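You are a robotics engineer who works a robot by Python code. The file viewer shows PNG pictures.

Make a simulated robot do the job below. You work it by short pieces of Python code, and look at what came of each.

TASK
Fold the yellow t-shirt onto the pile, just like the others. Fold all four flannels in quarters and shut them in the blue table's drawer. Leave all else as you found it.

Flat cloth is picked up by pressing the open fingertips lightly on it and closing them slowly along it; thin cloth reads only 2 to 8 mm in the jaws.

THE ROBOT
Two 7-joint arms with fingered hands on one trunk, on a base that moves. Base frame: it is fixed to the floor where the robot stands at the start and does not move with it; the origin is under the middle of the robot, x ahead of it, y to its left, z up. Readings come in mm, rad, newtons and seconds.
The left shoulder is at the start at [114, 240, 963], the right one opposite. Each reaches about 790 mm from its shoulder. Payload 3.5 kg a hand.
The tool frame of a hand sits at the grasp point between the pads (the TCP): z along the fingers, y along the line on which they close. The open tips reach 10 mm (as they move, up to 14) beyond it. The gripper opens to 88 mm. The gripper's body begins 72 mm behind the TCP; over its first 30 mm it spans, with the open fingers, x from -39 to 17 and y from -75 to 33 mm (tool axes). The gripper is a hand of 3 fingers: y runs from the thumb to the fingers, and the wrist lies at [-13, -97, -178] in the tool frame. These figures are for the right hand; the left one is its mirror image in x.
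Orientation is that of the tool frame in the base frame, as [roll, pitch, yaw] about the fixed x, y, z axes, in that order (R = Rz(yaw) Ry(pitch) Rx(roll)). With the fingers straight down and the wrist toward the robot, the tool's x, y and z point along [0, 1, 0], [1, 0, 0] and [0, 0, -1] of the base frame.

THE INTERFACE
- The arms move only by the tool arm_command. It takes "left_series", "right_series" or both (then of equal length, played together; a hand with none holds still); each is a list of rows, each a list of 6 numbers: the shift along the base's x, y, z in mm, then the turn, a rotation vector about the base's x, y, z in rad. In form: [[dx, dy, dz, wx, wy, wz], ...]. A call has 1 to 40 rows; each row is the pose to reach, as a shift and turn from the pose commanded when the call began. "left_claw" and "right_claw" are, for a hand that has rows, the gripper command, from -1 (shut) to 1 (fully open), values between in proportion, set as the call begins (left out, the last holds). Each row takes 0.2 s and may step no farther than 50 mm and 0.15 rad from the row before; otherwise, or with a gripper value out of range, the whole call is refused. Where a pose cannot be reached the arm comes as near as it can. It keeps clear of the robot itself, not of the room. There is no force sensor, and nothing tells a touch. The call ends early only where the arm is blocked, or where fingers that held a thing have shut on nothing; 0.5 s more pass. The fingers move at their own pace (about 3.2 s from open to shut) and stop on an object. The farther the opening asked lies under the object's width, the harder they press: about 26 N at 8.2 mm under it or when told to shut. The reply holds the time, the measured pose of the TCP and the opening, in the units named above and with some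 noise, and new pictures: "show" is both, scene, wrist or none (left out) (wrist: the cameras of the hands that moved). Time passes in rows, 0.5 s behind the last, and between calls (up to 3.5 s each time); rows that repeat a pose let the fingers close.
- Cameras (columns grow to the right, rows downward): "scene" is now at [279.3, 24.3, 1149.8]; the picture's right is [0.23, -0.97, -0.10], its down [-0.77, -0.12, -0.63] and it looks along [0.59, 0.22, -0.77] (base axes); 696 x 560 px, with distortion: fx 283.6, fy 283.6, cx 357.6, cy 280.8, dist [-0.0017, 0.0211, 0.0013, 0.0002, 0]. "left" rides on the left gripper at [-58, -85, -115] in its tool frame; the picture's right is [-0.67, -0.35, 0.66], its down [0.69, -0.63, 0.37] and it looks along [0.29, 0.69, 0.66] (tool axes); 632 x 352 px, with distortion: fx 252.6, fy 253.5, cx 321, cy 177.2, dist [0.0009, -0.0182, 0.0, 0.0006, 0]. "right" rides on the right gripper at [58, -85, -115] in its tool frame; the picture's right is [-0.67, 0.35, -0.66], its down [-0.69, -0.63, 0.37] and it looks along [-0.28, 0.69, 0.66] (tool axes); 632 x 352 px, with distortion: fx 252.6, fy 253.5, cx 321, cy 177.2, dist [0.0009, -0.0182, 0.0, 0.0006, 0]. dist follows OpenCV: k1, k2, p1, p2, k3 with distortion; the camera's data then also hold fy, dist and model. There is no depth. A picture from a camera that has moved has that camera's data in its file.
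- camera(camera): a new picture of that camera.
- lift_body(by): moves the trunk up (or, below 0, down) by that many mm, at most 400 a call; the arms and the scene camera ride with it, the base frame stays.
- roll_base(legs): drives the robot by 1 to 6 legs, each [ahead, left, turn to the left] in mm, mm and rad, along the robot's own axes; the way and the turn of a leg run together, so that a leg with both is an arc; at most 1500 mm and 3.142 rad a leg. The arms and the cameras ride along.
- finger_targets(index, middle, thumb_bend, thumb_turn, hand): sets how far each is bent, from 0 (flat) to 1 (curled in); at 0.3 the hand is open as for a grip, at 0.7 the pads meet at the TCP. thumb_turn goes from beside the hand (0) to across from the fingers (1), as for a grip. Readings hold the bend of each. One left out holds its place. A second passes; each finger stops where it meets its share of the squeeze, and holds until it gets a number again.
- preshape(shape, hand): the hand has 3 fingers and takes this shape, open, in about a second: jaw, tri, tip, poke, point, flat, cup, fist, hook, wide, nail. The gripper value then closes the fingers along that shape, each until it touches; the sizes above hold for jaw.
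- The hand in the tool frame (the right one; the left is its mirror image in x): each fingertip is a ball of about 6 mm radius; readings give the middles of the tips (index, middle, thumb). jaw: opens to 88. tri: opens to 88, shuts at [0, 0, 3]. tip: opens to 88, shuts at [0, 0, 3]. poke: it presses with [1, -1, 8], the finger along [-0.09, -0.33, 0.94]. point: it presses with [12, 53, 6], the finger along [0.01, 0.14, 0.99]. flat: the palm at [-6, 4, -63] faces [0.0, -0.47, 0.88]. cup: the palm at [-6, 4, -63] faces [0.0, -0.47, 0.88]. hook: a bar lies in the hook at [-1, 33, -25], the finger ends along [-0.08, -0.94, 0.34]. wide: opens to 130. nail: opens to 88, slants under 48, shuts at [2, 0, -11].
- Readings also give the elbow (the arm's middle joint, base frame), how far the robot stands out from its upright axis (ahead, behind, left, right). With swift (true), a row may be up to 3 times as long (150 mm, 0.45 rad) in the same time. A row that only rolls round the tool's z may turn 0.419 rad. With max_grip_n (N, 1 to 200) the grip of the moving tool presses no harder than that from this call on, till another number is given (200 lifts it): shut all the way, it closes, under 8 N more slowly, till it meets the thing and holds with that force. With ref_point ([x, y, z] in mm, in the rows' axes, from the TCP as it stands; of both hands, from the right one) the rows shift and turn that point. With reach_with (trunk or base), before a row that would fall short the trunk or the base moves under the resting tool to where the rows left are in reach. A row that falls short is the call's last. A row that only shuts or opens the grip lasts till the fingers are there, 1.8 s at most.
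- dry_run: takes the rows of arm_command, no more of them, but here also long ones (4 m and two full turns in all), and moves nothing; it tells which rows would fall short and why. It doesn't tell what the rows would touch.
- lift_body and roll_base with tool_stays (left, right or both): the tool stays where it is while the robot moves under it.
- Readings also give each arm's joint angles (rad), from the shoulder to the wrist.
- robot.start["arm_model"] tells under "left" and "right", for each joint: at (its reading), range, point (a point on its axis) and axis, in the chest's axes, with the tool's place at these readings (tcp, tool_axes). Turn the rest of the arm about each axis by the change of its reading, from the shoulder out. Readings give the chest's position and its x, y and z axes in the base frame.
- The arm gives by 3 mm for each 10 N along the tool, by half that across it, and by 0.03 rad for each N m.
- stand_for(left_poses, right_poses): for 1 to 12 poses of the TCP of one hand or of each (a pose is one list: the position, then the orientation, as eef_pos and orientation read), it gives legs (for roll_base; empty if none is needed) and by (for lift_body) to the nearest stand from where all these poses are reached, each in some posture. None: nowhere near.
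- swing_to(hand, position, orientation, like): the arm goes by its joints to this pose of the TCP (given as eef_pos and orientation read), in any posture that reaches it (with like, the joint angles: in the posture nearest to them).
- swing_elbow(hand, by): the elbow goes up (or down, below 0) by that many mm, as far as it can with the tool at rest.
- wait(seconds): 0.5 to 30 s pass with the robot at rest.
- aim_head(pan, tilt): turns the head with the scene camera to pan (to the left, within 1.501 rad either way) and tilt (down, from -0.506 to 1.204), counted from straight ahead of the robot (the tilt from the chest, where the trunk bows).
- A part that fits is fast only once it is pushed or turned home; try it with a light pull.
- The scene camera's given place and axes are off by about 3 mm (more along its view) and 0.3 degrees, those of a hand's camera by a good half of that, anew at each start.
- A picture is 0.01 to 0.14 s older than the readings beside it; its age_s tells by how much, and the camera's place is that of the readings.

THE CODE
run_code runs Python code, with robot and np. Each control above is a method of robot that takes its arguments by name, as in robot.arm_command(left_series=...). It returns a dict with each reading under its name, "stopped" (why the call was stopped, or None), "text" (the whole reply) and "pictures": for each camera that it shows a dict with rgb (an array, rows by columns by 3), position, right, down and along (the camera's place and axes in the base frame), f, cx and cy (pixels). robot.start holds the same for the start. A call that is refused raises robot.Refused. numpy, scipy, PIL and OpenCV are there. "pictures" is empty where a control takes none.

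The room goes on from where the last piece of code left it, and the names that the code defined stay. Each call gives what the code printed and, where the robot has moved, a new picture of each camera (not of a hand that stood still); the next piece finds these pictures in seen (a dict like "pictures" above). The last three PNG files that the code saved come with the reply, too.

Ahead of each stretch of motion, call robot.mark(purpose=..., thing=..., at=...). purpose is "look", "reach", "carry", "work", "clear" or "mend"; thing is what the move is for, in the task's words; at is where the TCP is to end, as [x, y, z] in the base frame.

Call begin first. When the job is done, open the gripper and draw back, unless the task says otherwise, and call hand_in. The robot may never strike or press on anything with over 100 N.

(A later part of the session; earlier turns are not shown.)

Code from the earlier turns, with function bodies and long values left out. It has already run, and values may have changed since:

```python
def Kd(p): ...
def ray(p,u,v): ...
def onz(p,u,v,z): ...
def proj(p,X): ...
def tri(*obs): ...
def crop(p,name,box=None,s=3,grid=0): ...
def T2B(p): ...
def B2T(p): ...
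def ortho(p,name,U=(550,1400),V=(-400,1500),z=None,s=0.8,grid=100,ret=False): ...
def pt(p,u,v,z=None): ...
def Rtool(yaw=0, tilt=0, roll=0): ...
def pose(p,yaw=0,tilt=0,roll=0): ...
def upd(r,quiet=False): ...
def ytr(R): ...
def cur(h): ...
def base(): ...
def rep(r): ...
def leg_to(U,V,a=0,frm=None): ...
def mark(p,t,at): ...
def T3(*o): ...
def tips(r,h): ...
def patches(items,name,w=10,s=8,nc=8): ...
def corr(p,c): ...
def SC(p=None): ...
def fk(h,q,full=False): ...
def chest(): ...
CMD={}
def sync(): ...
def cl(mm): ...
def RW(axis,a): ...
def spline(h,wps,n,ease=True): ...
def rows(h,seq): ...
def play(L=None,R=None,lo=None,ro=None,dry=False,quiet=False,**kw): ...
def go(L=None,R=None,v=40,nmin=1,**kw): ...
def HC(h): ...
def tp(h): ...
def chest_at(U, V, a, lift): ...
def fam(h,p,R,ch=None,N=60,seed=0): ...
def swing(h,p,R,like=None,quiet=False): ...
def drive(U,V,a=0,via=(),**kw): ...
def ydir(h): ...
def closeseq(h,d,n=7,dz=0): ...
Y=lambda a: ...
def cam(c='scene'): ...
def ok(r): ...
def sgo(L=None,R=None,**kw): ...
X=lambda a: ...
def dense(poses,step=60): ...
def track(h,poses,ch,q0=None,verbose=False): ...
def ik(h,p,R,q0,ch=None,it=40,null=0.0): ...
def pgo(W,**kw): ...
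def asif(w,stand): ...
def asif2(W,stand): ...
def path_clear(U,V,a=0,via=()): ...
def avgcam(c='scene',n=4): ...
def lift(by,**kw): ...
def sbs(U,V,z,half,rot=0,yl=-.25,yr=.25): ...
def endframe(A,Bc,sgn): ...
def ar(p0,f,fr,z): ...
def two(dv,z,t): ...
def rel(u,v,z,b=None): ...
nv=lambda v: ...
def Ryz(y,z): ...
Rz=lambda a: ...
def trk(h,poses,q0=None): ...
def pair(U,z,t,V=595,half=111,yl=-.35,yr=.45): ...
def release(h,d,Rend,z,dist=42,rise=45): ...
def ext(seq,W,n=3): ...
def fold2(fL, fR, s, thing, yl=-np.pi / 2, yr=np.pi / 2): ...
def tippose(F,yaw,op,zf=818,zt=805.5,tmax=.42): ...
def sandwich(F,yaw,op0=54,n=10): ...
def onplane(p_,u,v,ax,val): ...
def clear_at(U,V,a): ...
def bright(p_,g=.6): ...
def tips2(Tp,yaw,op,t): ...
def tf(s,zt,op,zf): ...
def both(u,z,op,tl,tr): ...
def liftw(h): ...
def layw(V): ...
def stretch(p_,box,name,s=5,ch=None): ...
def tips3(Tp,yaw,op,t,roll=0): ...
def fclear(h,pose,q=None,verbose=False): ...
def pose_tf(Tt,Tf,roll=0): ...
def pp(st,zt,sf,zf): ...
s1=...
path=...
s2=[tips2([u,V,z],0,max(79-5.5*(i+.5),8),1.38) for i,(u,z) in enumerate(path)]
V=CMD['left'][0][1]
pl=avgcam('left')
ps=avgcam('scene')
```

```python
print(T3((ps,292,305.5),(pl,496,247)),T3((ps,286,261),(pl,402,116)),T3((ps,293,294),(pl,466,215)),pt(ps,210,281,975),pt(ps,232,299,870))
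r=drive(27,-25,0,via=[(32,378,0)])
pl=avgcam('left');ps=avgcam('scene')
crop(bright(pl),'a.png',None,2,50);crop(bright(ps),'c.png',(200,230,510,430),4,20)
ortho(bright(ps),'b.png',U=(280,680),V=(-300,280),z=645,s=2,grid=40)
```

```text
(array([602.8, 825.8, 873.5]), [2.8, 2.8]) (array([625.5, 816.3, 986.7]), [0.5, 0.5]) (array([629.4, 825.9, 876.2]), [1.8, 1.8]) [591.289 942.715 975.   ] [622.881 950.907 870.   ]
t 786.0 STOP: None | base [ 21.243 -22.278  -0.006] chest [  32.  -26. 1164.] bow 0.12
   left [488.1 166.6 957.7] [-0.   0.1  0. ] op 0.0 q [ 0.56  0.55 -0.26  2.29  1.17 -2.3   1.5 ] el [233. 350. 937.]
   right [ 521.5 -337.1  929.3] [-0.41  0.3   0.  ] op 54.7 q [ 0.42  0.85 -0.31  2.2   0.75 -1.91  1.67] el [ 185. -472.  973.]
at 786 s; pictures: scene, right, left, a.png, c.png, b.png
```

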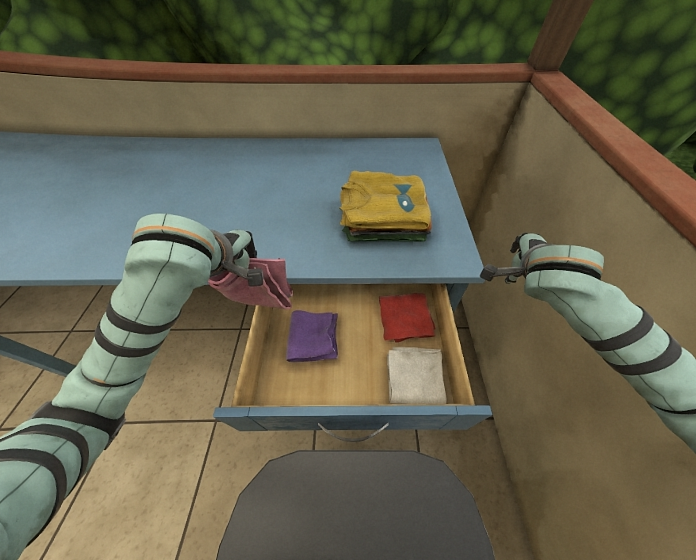

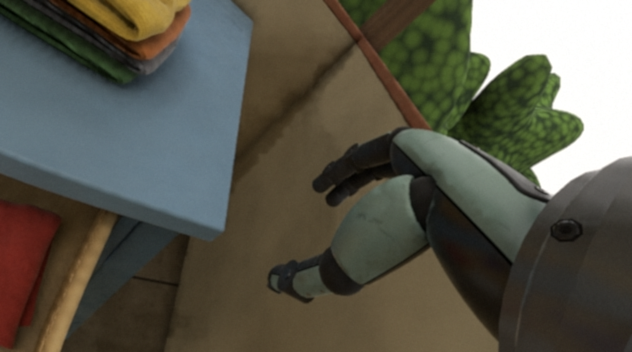

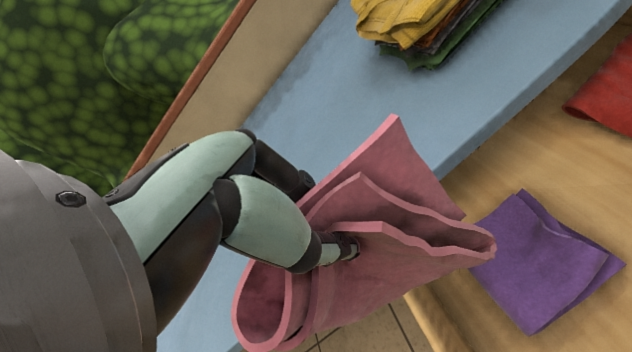

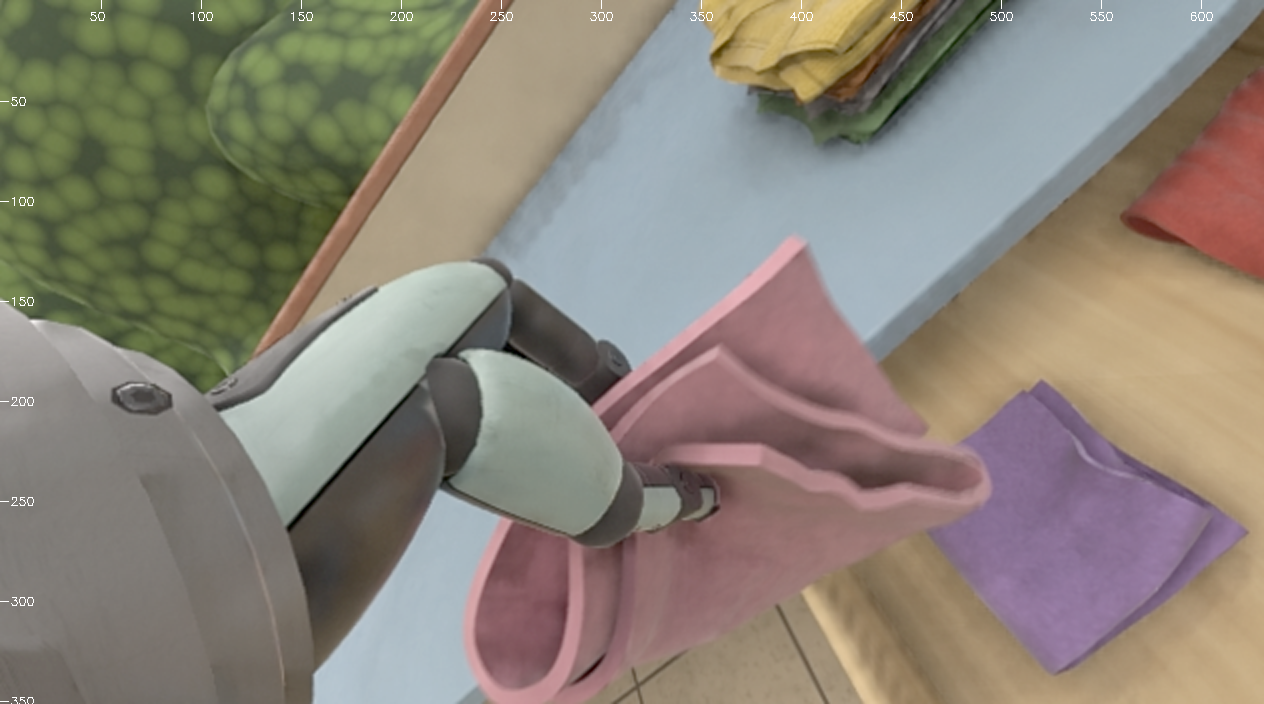

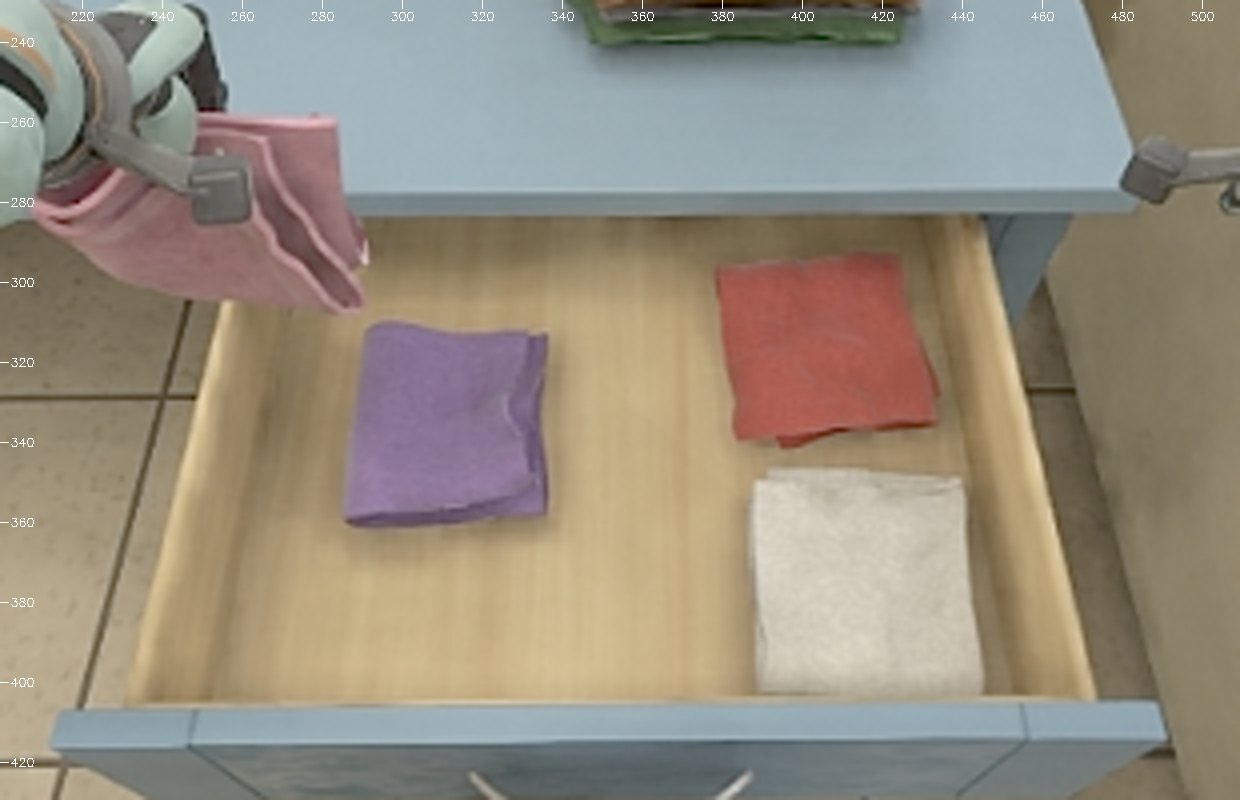

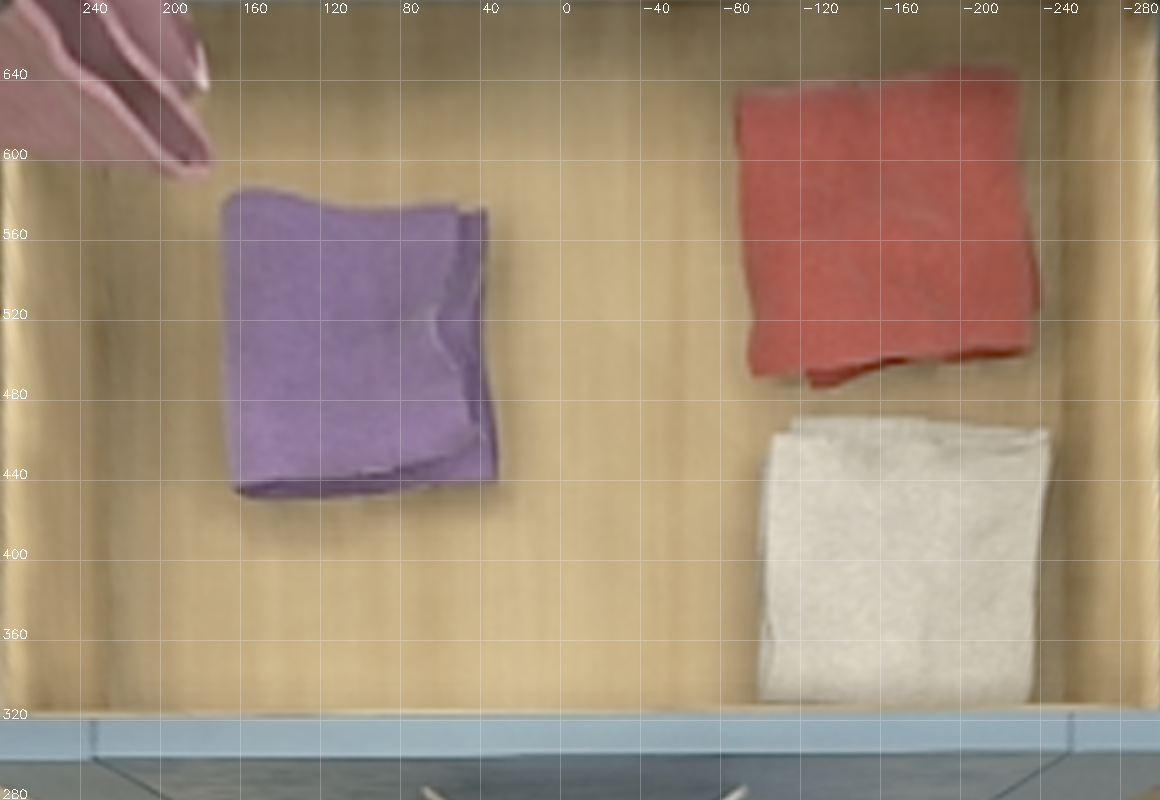

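```python
V=-32
Lw=[(np.array([455,90,925.]),Rtool(0,-.05)),(np.array([395,-15,835.]),Rtool(0,-.3)),(np.array([372,V+3,780.]),Rtool(0,-.4)),(np.array([356,V+3,750.]),Rtool(0,-.48))]
L2=[(np.array([360,V+3,730.]),Rtool(0,-.52)),(np.array([394,V+1,718.]),Rtool(0,-.66)),(np.array([428,V,693.]),Rtool(0,-.8)),(np.array([445,V-1,662.]),Rtool(0,-.85))]
print(track('left',Lw+L2,chest(),verbose=True))
mark('carry','pink flannel',L2[-1][0])
if ok(go(Lw+L2,None,v=24,dry=True)):
    go(Lw,None,v=26)
    pl=avgcam('left');ps=avgcam('scene')
    crop(bright(pl),'a.png',None,2,50);crop(bright(ps),'c.png',(260,280,460,430),6,20)
```

```text
left [455.  90. 925.] 0.0 [ 0.63  0.39 -0.47  2.22  1.3  -2.58  1.84] [251. 293. 927.]
   left [395. -15. 835.] 0.0 [ 0.64  0.21 -0.78  1.98  1.26 -2.53  2.06] [247. 234. 912.]
   left [372. -29. 780.] 0.0 [ 0.63  0.22 -0.9   1.85  1.17 -2.3   1.98] [240. 238. 908.]
   left [356. -29. 750.] 0.0 [ 0.6   0.23 -0.93  1.79  1.16 -2.2   1.93] [233. 241. 904.]
   left [360. -29. 730.] 0.0 [ 0.62  0.23 -0.94  1.7   1.14 -2.1   1.86] [237. 240. 906.]
   left [394. -31. 718.] 0.0 [ 0.73  0.18 -0.88  1.43  1.26 -2.02  1.7 ] [265. 219. 923.]
   left [428. -32. 693.] 0.1 [ 0.86  0.08 -0.84  1.    1.32 -1.87  1.44] [291. 181. 947.]
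   left [445. -33. 662.] 0.1 [ 0.99 -0.05 -0.82  0.56  1.29 -1.64  1.16] [305. 134. 973.]
  0.1/0.25
every row is in reach
t 790.2 STOP: None | base [ 21.243 -22.278  -0.006] chest [  32.  -23. 1164.] bow 0.12
   left [355.6 -27.  749.8] [ 0.   -0.48  0.  ] op 0.0 q [ 0.59  0.22 -0.92  1.79  1.15 -2.22  1.94] el [230. 243. 901.]
   right [ 521.3 -335.8  929.8] [-0.41  0.3   0.  ] op 54.7 q [ 0.41  0.85 -0.31  2.2   0.75 -1.9   1.67] el [ 183. -473.  974.]
   err {'left': array([-0.4,  2. , -0.2])}
at 790 s; pictures: scene, right, left, a.png, c.png
```

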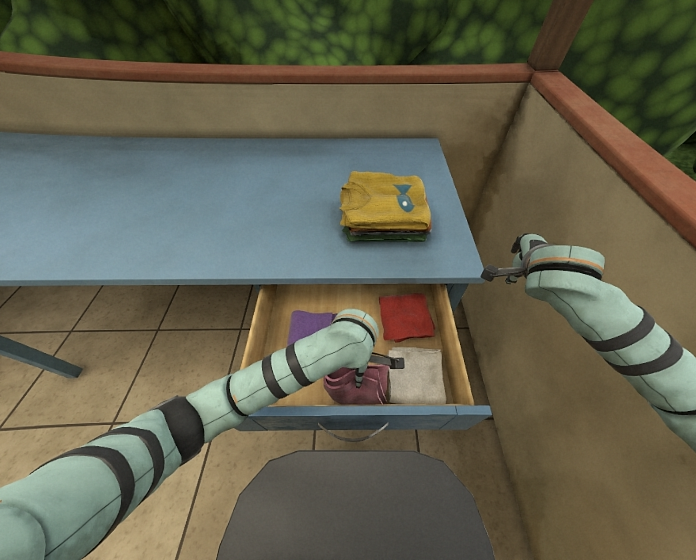

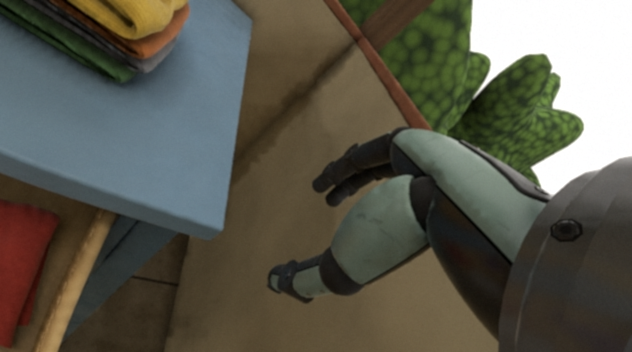

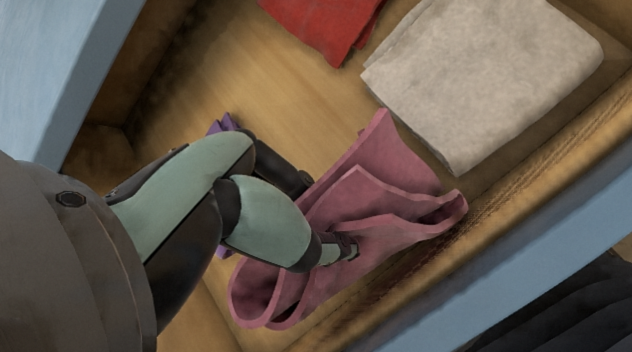

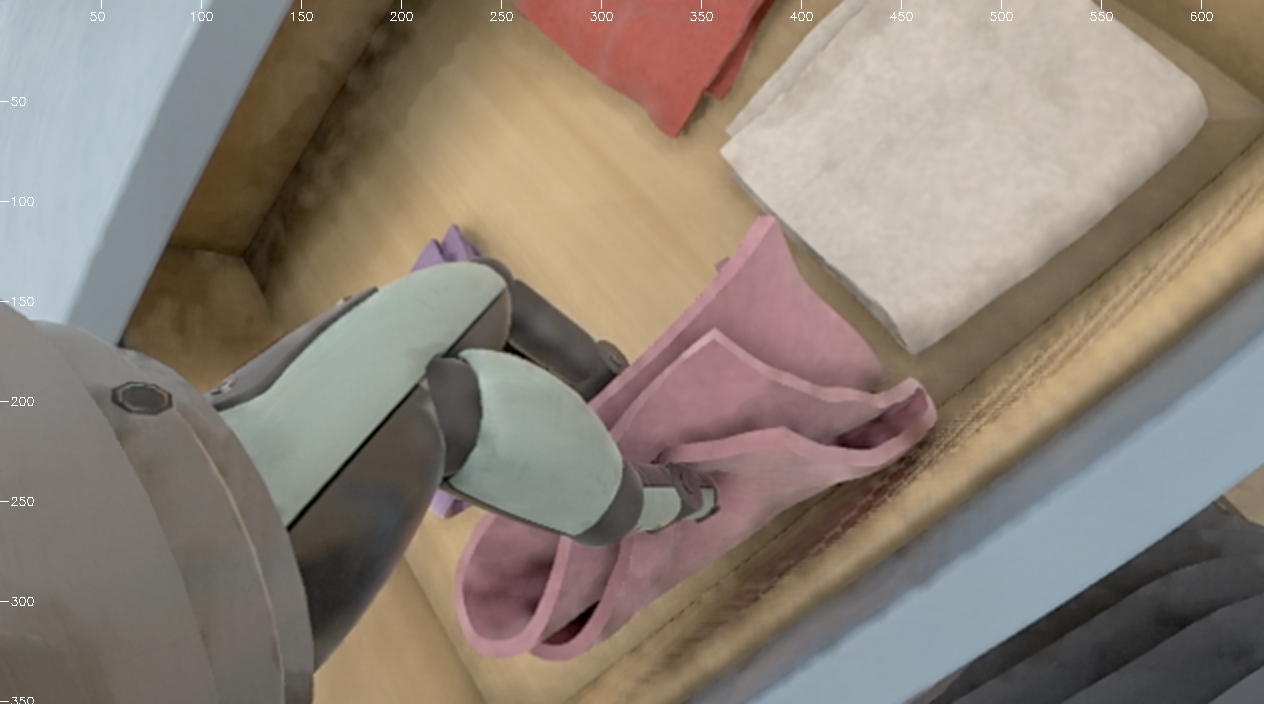

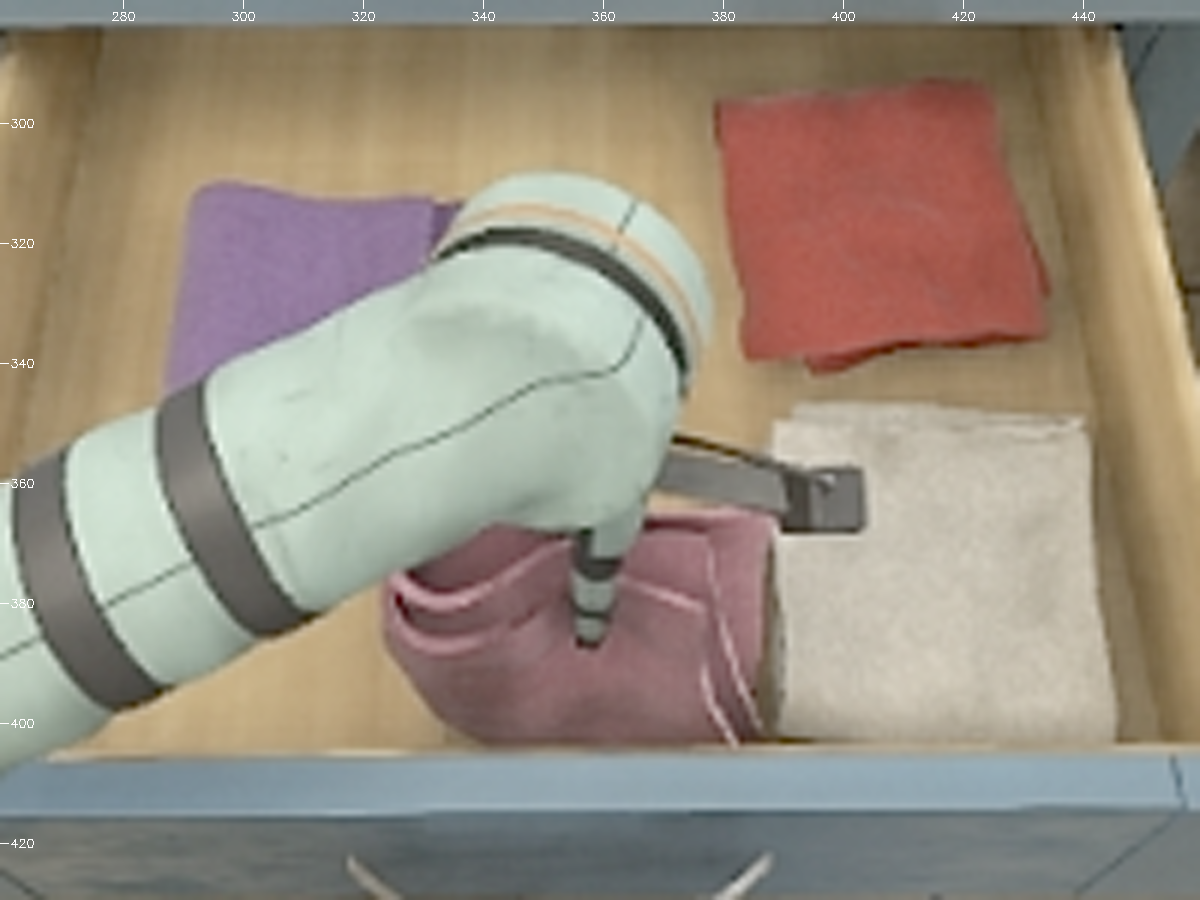

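```python
L2=[(np.array([360,-29,732.]),Rtool(0,-.52)),(np.array([396,-32,720.]),Rtool(0,-.66)),(np.array([433,-35,694.]),Rtool(0,-.8)),(np.array([452,-37,662.]),Rtool(0,-.82))]
sgo(L2,None,v=16)
pl=avgcam('left');ps=avgcam('scene')
crop(bright(pl),'a.png',None,2,50);crop(bright(ps),'c.png',(260,280,460,430),6,20)
ortho(bright(pl),'b.png',U=(290,540),V=(-150,100),z=648,s=4,grid=20); print(tp('left'))
```

```text
every row is in reach
t 793.3 STOP: None | base [ 21.243 -22.278  -0.006] chest [  33.  -23. 1164.] bow 0.13
   left [452.2 -35.  661.7] [ 0.   -0.82  0.  ] op 0.0 q [ 0.99 -0.04 -0.85  0.59  1.28 -1.63  1.18] el [306. 140. 973.]
   right [ 521.5 -335.9  929.7] [-0.41  0.3   0.  ] op 54.7 q [ 0.41  0.85 -0.3   2.2   0.75 -1.91  1.67] el [ 183. -473.  973.]
   err {'left': array([ 0.2,  2. , -0.3])}
[[450.4 -40.7 658.2]
 [452.2 -26.7 657.2]
 [439.1 -35.5 670.2]]
at 793 s; pictures: scene, left, a.png, c.png, b.png
```

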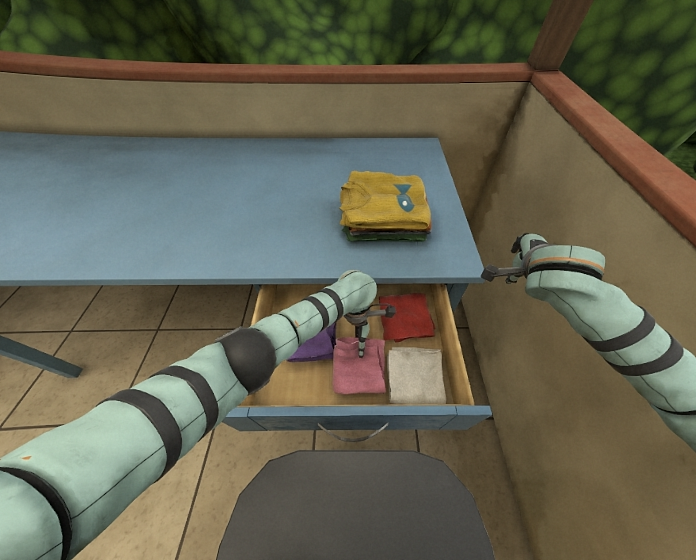

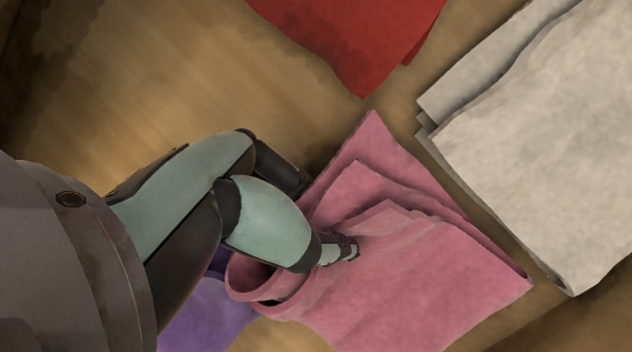

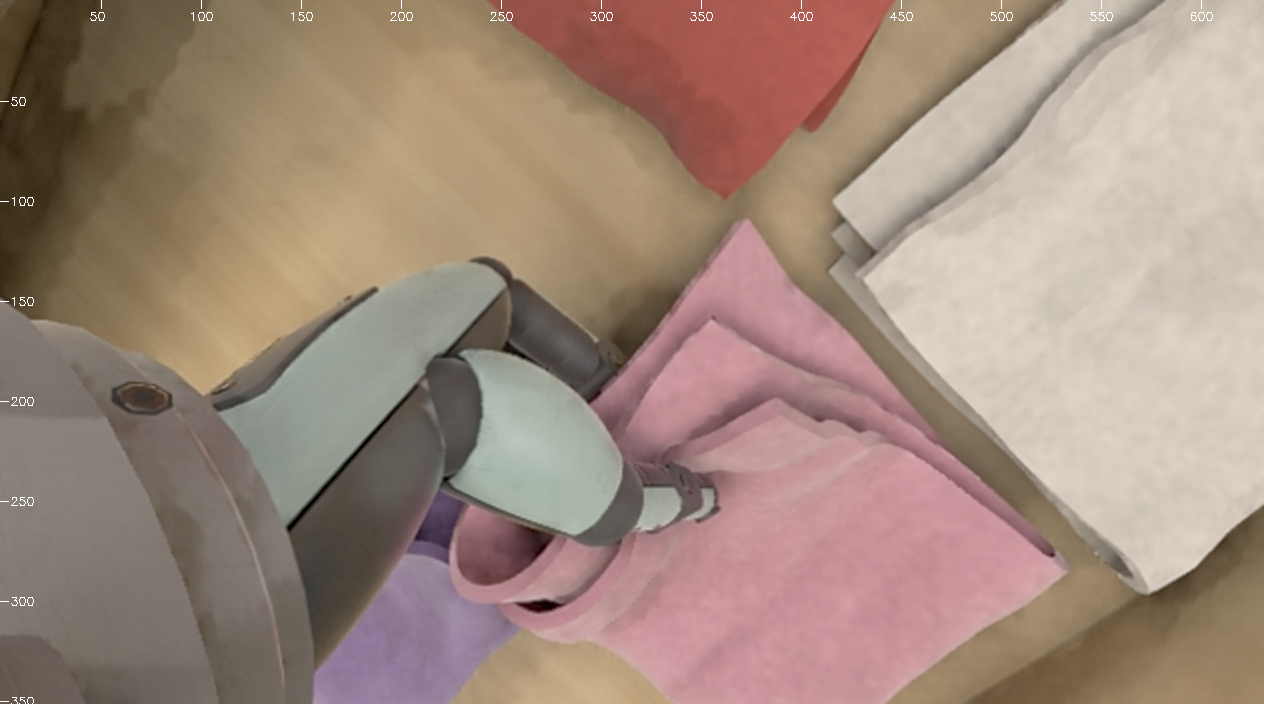

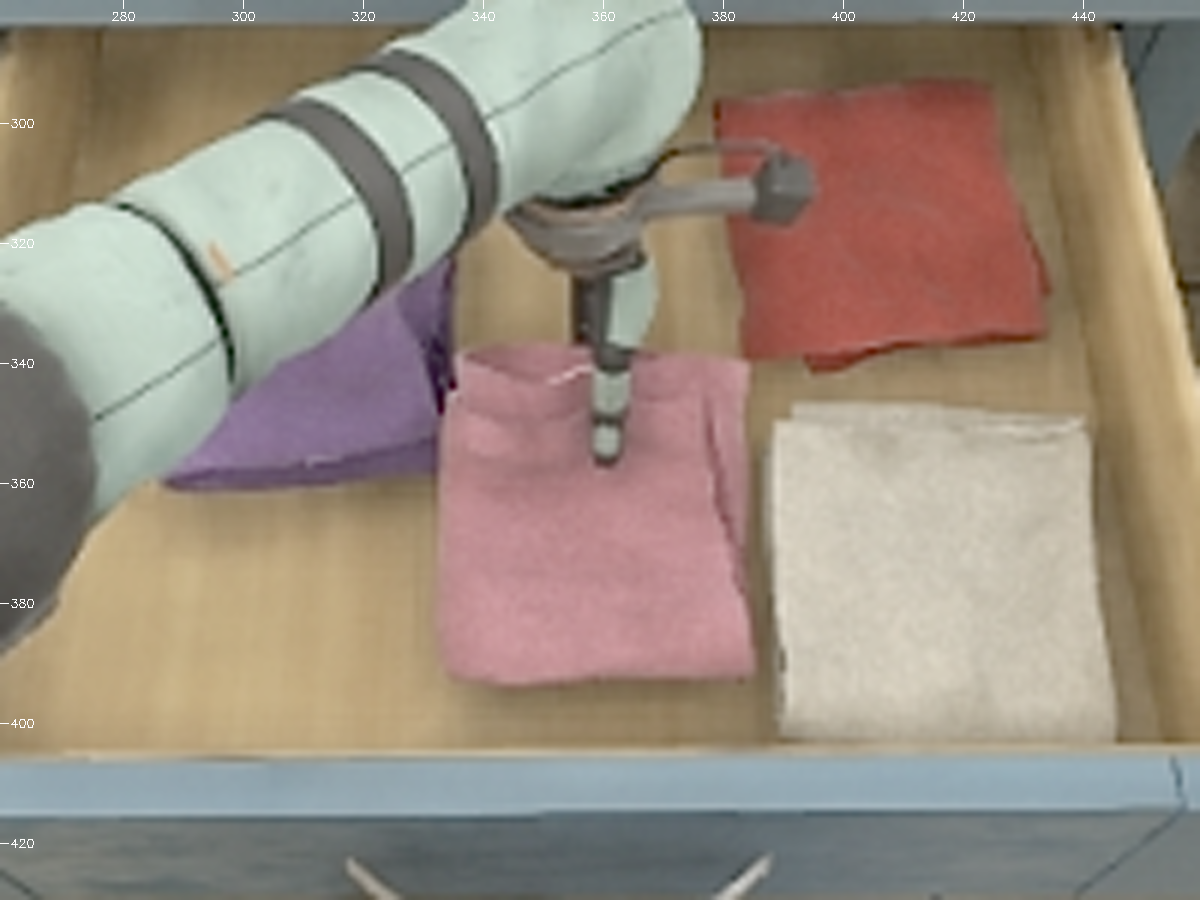

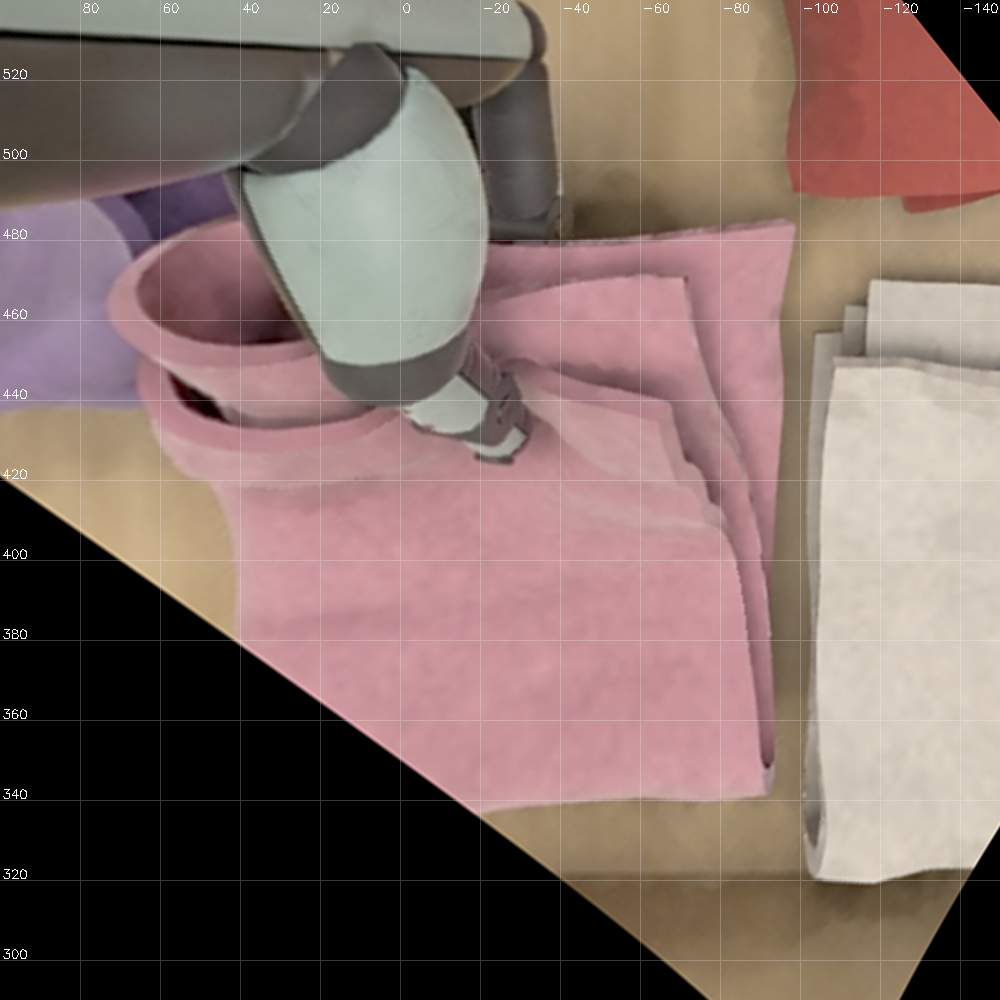

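```python
mark('clear','pink flannel',[490,-37,700])
p1=(np.array([443,-37,662.]),Rtool(0,-.85))
play([(np.array([447,-37,662.]),Rtool(0,-.84)),p1],None,quiet=True)
play([p1],None,lo=30)
sgo([(np.array([466,-37,660.]),Rtool(0,-.68)),(np.array([487,-37,661.]),Rtool(0,-.48)),(np.array([494,-37,678.]),Rtool(0,-.4)),(np.array([490,-37,712.]),Rtool(0,-.36))],None,v=18)
pl=avgcam('left');ps=avgcam('scene')
crop(bright(pl),'a.png',None,2,50);crop(bright(ps),'c.png',(260,280,460,430),6,20)
ortho(bright(pl),'b.png',U=(290,540),V=(-150,100),z=650,s=4,grid=20); print(tp('left'))
```

```text
t 795.3 STOP: None | base [ 21.243 -22.278  -0.006] chest [  32.  -23. 1164.] bow 0.13
   left [443.2 -34.3 661.8] [ 0.   -0.85  0.  ] op 31.3 q [ 0.99 -0.02 -0.91  0.61  1.36 -1.64  1.21] el [308. 144. 972.]
   right [ 521.4 -335.9  929.8] [-0.41  0.3   0.  ] op 54.7 q [ 0.41  0.85 -0.3   2.2   0.75 -1.91  1.67] el [ 183. -473.  973.]
   err {'left': array([ 0.2,  2.7, -0.2])}
every row is in reach
t 798.6 STOP: None | base [ 21.243 -22.278  -0.006] chest [  32.  -23. 1164.] bow 0.13
   left [489.4 -34.4 711.8] [-0.   -0.36  0.  ] op 31.0 q [ 0.91  0.22 -1.04  1.26  1.   -1.62  1.6 ] el [307. 219. 959.]
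   right [ 521.3 -335.8  929.9] [-0.41  0.3   0.  ] op 54.7 q [ 0.41  0.85 -0.3   2.2   0.75 -1.91  1.67] el [ 183. -473.  974.]
   err {'left': array([-0.6,  2.6, -0.2])}
[[507.5 -39.  701.4]
 [508.2 -25.6 702.3]
 [467.4 -34.4 717.2]]
at 799 s; pictures: scene, left, a.png, c.png, b.png
```

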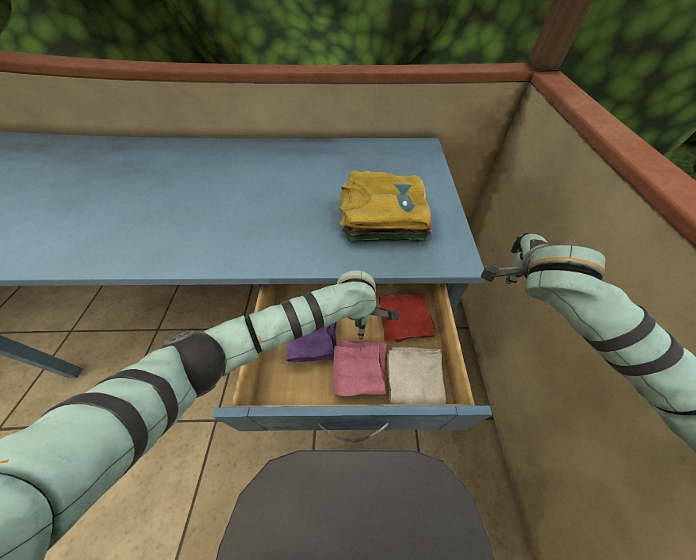

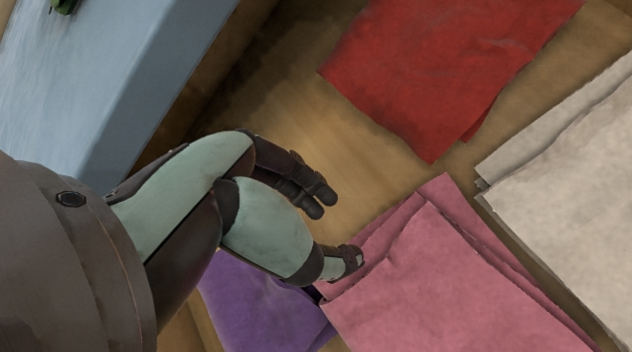

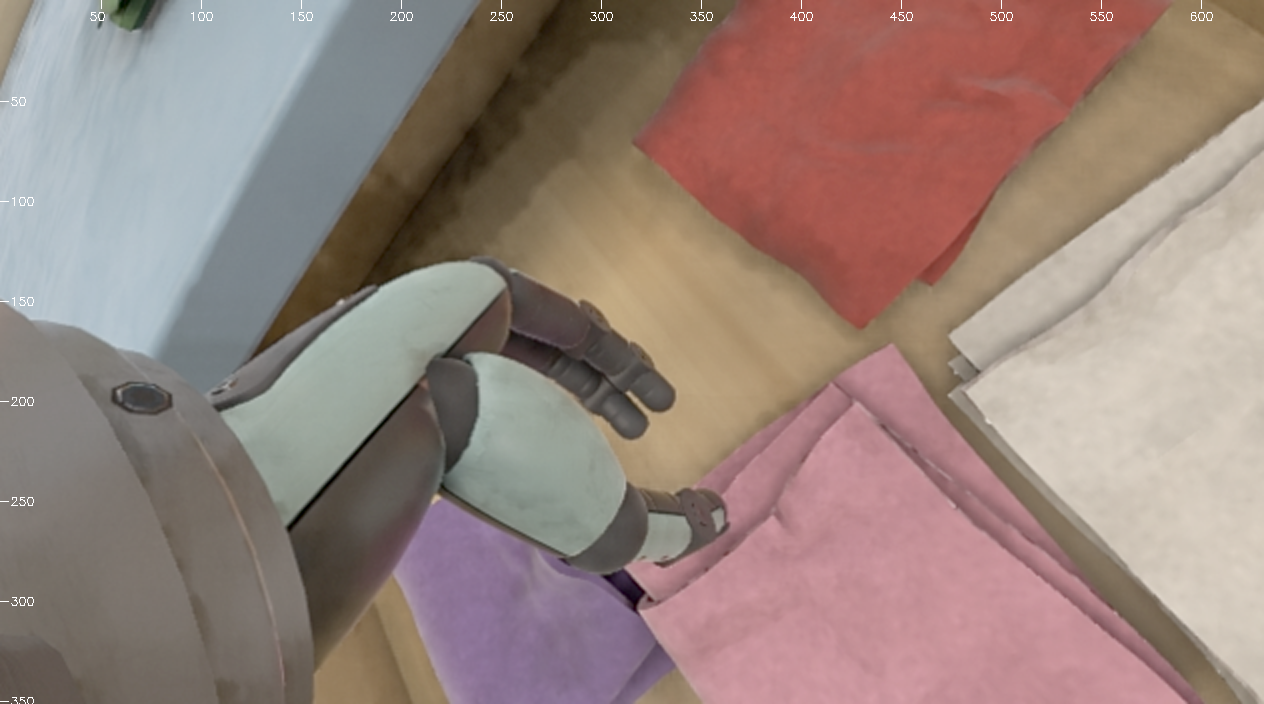

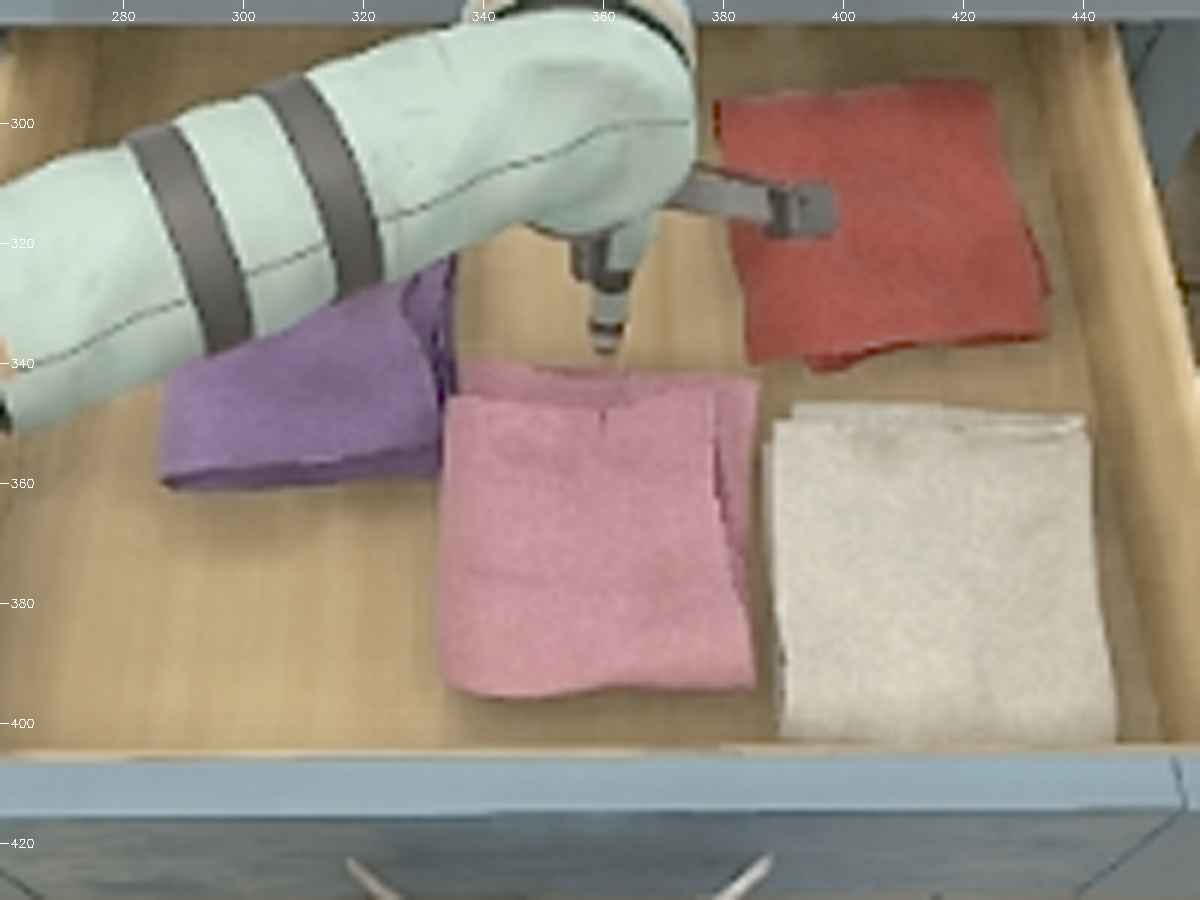

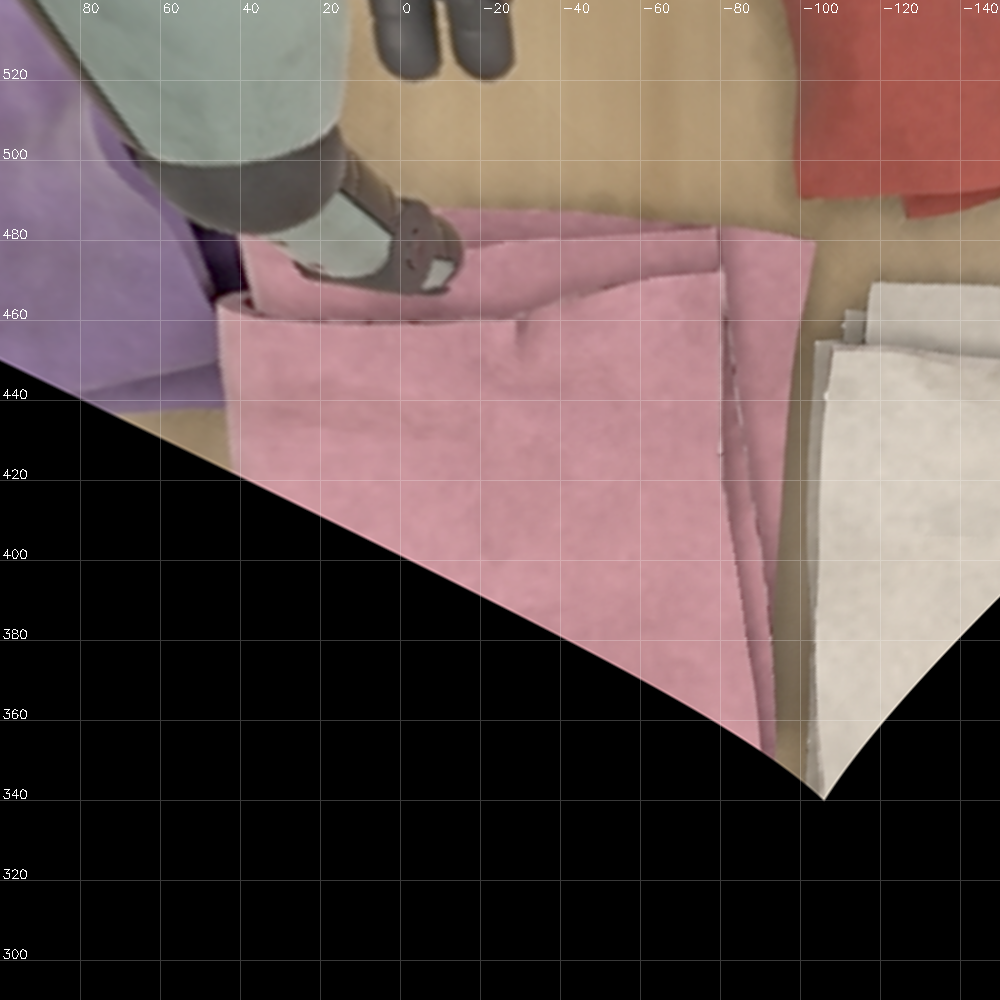

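```python
mark('clear','pink flannel',[460,200,900])
sgo([(np.array([470,-15,790.]),Rtool(0,-.15)),(np.array([462,80,865.]),Rtool(0,0.1)),(np.array([460,200,900.]),Rtool(0,.25))],None,v=40,lo=60)
ps=avgcam('scene');crop(bright(ps),'c.png',(230,160,510,430),4,20)
ortho(bright(ps),'b.png',U=(280,680),V=(-300,280),z=648,s=2,grid=40)
HS=(28,298,0)
Rw=[(np.array([400,-14,865.]),Rtool(-.15,.45)),(np.array([275,-12,830.]),Rtool(0,.65)),(np.array([218,-11,765.]),Rtool(0,.8)),(np.array([218,-11,712.]),Rtool(0,.8))]
R2=[(np.array([250,-11,686.5]),Rtool(0,.8)),(np.array([568,-11,686.5]),Rtool(0,.8))]
w=[asif(x,HS) for x in Rw+R2]
print(track('right',w,chest(),verbose=True)); r=go(None,w,v=30,dry=True)
print(path_clear(28,298,0).min())
```

```text
every row is in reach
t 801.0 STOP: None | base [ 21.243 -22.278  -0.006] chest [  31.  -21. 1164.] bow 0.12
   left [459.1 202.6 899.8] [-0.    0.25 -0.01] op 58.0 q [ 0.56  1.18 -0.78  2.41  0.7  -1.56  1.78] el [ 196.  476. 1054.]
   right [ 521.2 -334.8  930.3] [-0.41  0.3   0.  ] op 54.7 q [ 0.41  0.85 -0.31  2.2   0.75 -1.9   1.67] el [ 183. -473.  974.]
   err {'left': array([-0.9,  2.6, -0.2])}
   right [ 391. -337.  865.] 0.0 [-0.21  1.08 -0.35  2.46  0.06 -1.24  1.66] [  23. -524. 1014.]
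   right [ 266. -334.  830.] 0.2 [-0.81  0.98 -0.34  2.39 -1.18 -0.76  2.16] [-116. -490. 1064.]
   right [ 209. -332.  765.] 0.0 [-0.78  0.86 -0.55  2.03 -1.76 -1.03  2.76] [-132. -462. 1037.]
   right [ 209. -332.  712.] 0.0 [-0.65  0.8  -0.64  1.81 -1.79 -1.11  2.87] [-113. -452. 1000.]
   right [ 241. -333.  686.] 0.0 [-0.52  0.76 -0.67  1.7  -1.75 -1.09  2.87] [ -87. -449.  973.]
   right [ 559. -335.  686.] 0.0 [ 0.27  0.61 -0.65  1.2  -1.52 -0.64  2.65] [ 141. -415.  908.]
  0.2/0.03
every row is in reach
34.877107309621564
at 801 s; pictures: scene, left, c.png, b.png
```

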